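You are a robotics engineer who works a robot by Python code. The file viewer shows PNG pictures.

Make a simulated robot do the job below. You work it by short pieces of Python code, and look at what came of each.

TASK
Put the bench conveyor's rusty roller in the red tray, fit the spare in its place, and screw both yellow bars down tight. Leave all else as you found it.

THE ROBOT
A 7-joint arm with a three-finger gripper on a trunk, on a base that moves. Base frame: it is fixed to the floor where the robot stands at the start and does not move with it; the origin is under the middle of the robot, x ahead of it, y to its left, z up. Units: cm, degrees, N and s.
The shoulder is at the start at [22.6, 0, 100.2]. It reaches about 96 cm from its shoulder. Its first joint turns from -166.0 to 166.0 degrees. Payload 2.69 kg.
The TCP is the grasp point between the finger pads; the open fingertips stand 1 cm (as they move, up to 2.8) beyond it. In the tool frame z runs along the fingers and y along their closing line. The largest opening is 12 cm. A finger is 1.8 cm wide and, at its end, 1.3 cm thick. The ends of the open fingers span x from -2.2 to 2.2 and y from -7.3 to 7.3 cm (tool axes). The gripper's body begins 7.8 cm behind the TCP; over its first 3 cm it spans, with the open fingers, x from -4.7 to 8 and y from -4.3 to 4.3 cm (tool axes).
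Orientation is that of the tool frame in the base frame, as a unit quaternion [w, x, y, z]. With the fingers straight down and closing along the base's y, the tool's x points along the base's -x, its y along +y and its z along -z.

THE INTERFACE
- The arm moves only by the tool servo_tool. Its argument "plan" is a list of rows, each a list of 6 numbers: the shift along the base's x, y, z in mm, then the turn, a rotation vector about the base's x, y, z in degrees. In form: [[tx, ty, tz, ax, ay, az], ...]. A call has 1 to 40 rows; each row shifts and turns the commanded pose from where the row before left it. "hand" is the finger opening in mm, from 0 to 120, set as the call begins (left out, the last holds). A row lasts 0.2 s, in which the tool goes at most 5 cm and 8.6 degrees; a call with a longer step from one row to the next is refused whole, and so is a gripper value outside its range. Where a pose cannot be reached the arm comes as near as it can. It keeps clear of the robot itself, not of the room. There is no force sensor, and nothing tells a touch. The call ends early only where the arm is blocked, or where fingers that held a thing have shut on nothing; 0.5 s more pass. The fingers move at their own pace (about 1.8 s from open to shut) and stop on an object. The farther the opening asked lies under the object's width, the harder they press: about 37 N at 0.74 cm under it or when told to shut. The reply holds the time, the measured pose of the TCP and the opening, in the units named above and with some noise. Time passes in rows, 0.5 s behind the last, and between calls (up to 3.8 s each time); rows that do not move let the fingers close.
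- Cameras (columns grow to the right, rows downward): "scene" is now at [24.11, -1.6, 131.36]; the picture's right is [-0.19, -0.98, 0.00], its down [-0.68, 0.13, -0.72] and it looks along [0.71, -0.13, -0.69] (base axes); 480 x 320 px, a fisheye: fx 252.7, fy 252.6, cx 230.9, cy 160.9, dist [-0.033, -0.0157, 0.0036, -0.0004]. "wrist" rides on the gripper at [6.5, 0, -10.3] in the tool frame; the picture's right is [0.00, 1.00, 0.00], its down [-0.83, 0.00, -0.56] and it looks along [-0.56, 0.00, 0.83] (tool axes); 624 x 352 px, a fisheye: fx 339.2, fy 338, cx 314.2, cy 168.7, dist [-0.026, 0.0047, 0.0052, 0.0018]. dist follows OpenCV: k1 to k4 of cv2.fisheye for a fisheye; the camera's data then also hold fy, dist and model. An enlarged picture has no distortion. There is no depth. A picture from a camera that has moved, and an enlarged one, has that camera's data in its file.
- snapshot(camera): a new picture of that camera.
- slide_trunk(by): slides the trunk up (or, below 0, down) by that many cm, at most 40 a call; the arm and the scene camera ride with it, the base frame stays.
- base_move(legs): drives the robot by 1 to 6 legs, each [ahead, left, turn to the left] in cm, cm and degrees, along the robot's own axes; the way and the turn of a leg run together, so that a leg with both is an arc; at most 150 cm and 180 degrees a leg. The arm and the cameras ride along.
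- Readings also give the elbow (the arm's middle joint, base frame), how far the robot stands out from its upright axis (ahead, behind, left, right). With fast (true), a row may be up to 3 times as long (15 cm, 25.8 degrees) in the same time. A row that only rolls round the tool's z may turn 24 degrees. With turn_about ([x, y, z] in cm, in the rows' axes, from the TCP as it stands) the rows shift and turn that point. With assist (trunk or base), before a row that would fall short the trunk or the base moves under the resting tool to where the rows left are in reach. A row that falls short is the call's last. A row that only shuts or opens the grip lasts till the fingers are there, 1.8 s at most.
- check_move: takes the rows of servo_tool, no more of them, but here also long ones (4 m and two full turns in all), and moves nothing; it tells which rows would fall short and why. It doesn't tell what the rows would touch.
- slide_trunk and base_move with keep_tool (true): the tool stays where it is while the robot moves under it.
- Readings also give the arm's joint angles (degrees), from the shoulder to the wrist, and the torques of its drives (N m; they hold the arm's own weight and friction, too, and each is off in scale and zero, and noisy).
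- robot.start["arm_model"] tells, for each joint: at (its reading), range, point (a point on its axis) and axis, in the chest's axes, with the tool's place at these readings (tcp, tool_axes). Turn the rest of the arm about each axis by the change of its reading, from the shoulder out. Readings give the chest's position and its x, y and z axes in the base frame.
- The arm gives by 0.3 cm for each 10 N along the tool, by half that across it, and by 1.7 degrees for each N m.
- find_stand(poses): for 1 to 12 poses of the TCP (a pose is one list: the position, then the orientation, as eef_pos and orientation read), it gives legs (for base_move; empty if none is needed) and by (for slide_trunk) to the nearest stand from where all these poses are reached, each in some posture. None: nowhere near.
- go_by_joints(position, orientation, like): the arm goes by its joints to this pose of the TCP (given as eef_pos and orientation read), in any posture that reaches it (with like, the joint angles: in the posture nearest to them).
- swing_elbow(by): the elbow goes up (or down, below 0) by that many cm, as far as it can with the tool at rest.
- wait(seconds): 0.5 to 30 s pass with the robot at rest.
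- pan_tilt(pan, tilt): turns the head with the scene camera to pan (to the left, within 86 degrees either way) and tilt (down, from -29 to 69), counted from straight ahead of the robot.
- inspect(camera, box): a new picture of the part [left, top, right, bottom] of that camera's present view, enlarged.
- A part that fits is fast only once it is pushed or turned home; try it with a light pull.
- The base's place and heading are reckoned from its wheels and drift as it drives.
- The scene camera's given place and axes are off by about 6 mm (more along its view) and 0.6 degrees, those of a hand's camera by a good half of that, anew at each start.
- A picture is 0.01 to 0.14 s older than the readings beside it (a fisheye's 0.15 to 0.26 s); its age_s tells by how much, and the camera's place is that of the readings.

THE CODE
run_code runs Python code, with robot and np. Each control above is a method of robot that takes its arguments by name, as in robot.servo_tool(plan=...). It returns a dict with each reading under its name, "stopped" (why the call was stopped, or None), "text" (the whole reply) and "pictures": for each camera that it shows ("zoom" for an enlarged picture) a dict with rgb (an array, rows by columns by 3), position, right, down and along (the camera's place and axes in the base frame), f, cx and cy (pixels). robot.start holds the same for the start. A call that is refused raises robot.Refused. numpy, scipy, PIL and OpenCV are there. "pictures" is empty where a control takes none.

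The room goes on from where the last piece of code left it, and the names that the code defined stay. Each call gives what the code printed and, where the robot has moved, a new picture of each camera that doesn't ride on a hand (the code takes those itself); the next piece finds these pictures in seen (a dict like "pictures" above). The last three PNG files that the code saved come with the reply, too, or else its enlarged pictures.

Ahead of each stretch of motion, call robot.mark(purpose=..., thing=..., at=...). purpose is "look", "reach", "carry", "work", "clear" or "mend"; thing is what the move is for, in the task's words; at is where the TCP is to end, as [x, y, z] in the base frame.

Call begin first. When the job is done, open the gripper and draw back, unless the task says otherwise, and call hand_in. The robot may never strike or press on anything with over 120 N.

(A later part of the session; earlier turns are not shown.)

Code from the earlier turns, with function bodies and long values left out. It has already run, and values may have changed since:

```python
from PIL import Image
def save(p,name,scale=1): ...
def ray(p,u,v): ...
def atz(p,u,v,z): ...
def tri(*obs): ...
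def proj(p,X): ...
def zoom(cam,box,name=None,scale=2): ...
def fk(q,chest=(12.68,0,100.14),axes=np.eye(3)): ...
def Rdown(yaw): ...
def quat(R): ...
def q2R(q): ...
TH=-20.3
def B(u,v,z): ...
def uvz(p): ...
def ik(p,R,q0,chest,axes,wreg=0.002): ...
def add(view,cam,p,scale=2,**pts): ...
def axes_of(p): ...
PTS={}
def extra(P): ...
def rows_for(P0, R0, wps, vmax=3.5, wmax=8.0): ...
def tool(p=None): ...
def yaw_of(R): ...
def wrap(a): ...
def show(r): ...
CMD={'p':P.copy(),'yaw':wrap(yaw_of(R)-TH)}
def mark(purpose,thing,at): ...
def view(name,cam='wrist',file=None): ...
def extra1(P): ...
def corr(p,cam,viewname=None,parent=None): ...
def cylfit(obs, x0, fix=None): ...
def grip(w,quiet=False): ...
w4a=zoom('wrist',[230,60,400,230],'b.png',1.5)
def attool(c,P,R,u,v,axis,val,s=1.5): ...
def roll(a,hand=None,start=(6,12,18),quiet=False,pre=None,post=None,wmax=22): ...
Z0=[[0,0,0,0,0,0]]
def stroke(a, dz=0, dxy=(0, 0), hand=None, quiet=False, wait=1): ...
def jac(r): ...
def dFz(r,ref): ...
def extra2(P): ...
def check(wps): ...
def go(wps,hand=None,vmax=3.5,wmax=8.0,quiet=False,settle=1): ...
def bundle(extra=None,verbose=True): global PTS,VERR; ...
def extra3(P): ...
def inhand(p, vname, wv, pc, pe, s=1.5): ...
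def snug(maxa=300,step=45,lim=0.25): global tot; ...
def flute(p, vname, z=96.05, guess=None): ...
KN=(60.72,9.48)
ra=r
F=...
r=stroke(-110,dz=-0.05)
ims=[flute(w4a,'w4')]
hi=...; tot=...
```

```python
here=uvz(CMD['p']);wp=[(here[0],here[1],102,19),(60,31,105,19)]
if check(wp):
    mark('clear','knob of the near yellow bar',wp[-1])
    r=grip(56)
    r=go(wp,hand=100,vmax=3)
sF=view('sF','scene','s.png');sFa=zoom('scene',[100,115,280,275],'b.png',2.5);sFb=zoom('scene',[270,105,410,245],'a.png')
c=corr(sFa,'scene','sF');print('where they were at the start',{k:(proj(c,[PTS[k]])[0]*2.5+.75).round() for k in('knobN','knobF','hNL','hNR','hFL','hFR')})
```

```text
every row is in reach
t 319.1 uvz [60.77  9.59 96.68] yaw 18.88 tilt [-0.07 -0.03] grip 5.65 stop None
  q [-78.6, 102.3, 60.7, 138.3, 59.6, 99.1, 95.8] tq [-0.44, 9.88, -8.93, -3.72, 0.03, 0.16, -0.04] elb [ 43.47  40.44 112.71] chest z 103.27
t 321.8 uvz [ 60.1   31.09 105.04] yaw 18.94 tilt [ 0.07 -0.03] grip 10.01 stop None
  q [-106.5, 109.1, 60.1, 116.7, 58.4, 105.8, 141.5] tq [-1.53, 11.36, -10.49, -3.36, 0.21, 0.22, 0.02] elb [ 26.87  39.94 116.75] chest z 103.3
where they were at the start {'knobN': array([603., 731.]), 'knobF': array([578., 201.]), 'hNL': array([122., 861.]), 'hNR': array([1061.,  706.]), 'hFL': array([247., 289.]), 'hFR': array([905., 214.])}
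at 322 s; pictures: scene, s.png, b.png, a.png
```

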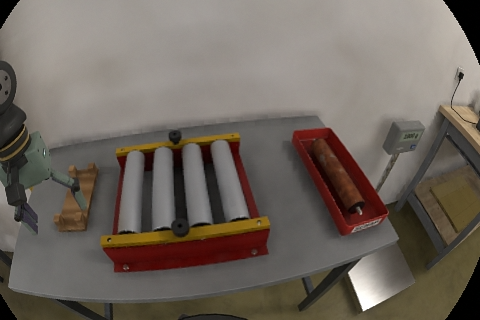

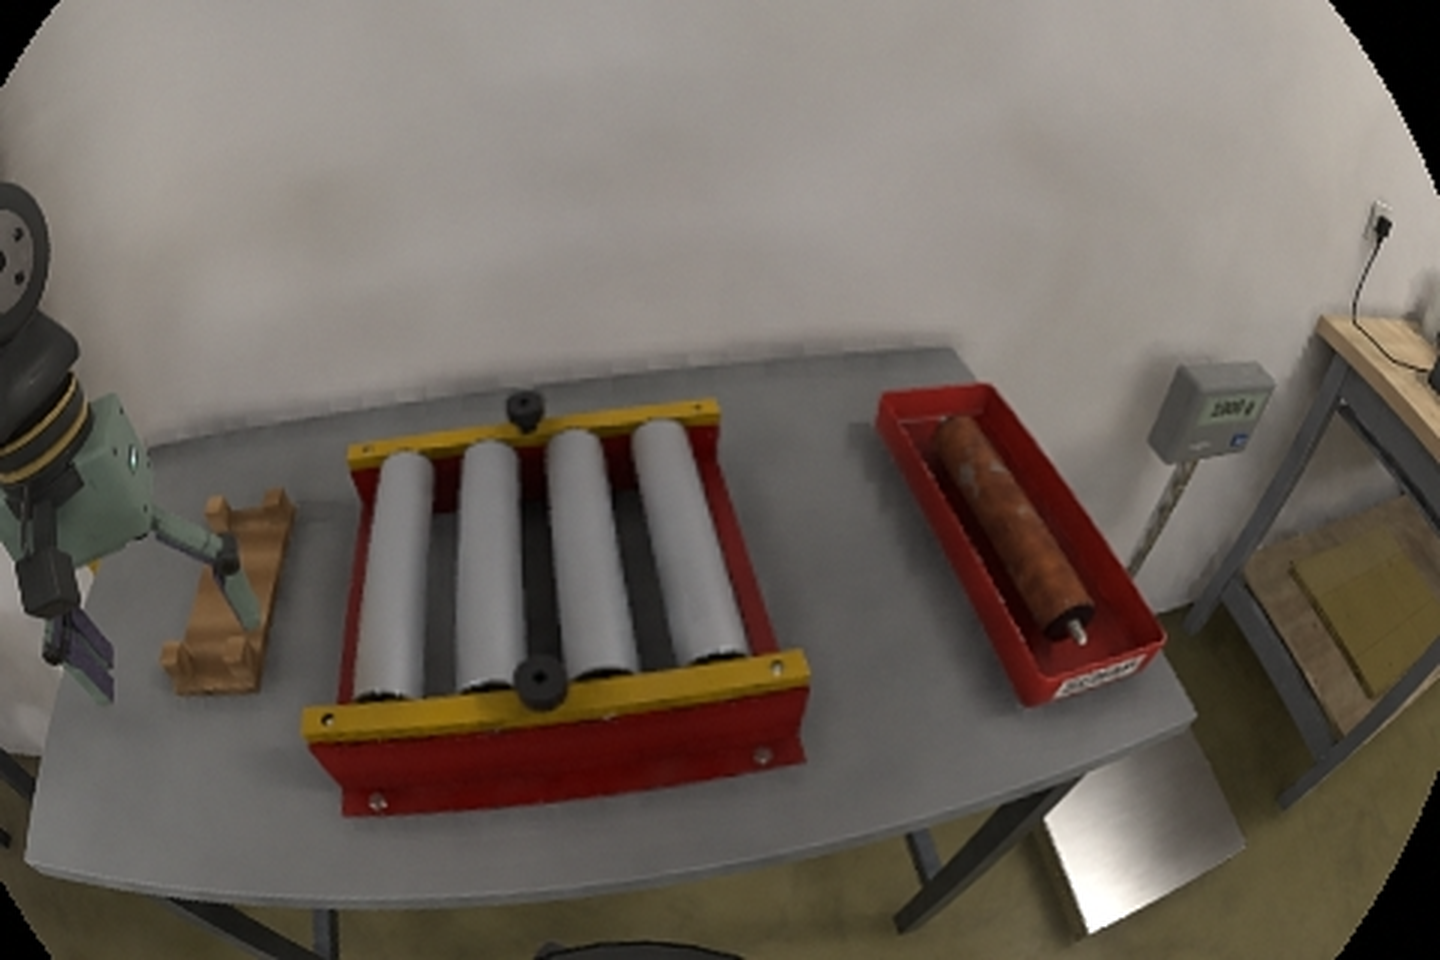

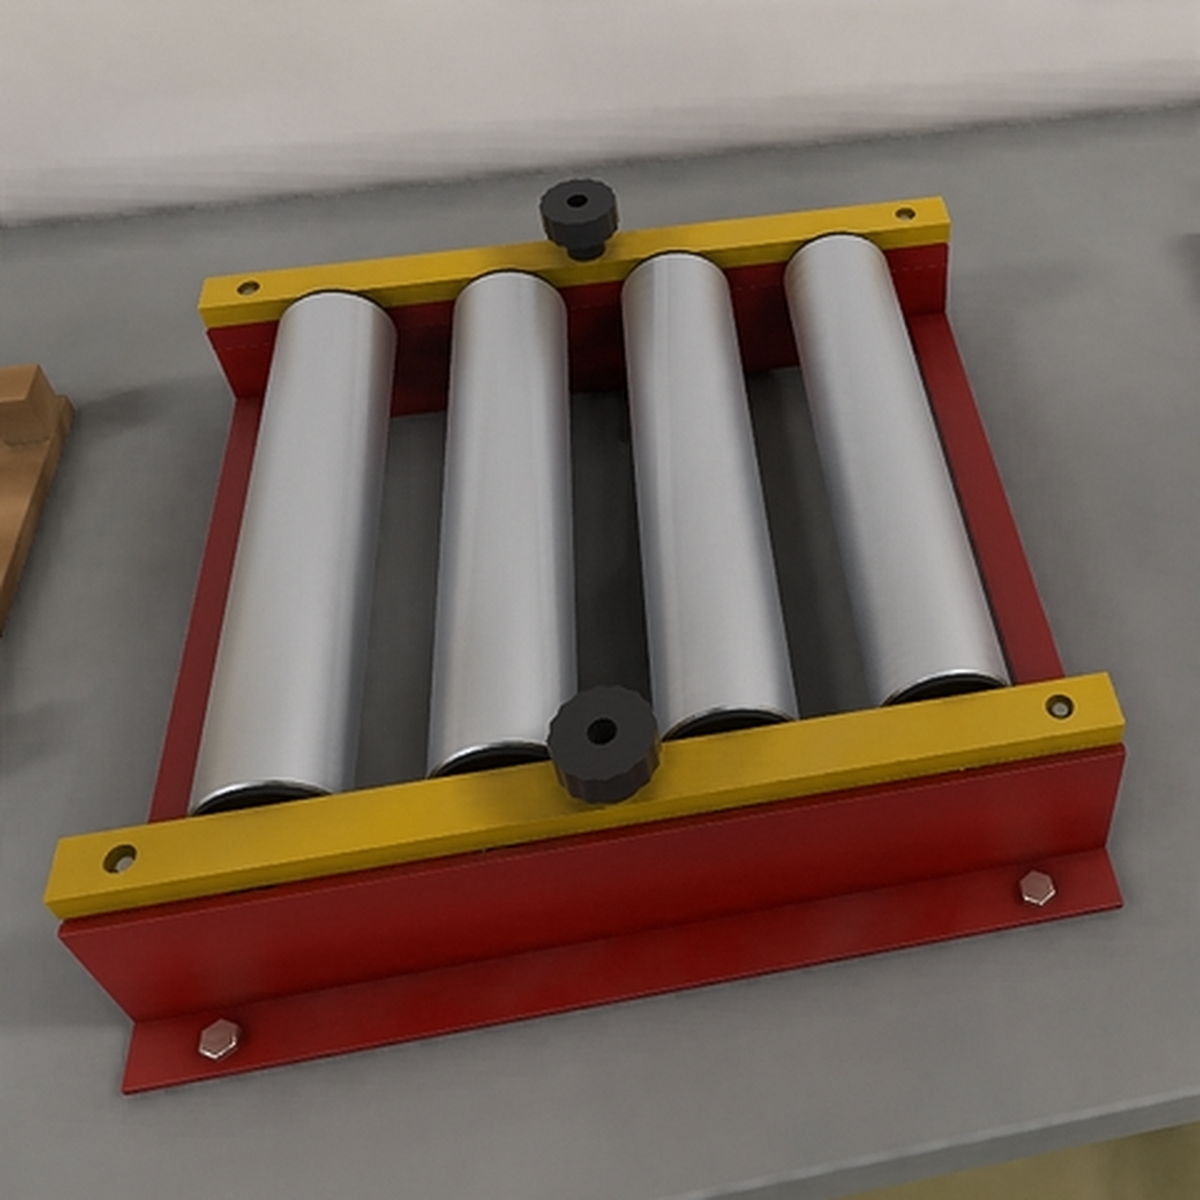

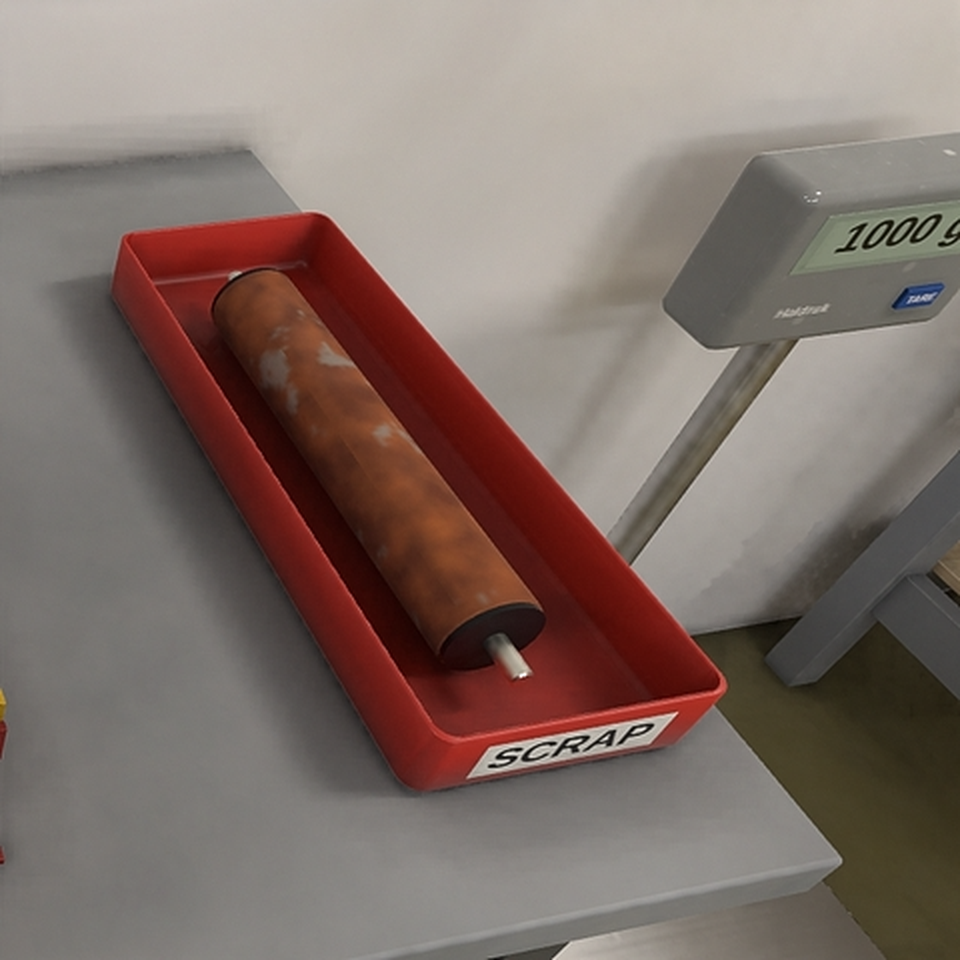

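Request:
hand_in()

```text
Handed in.
```

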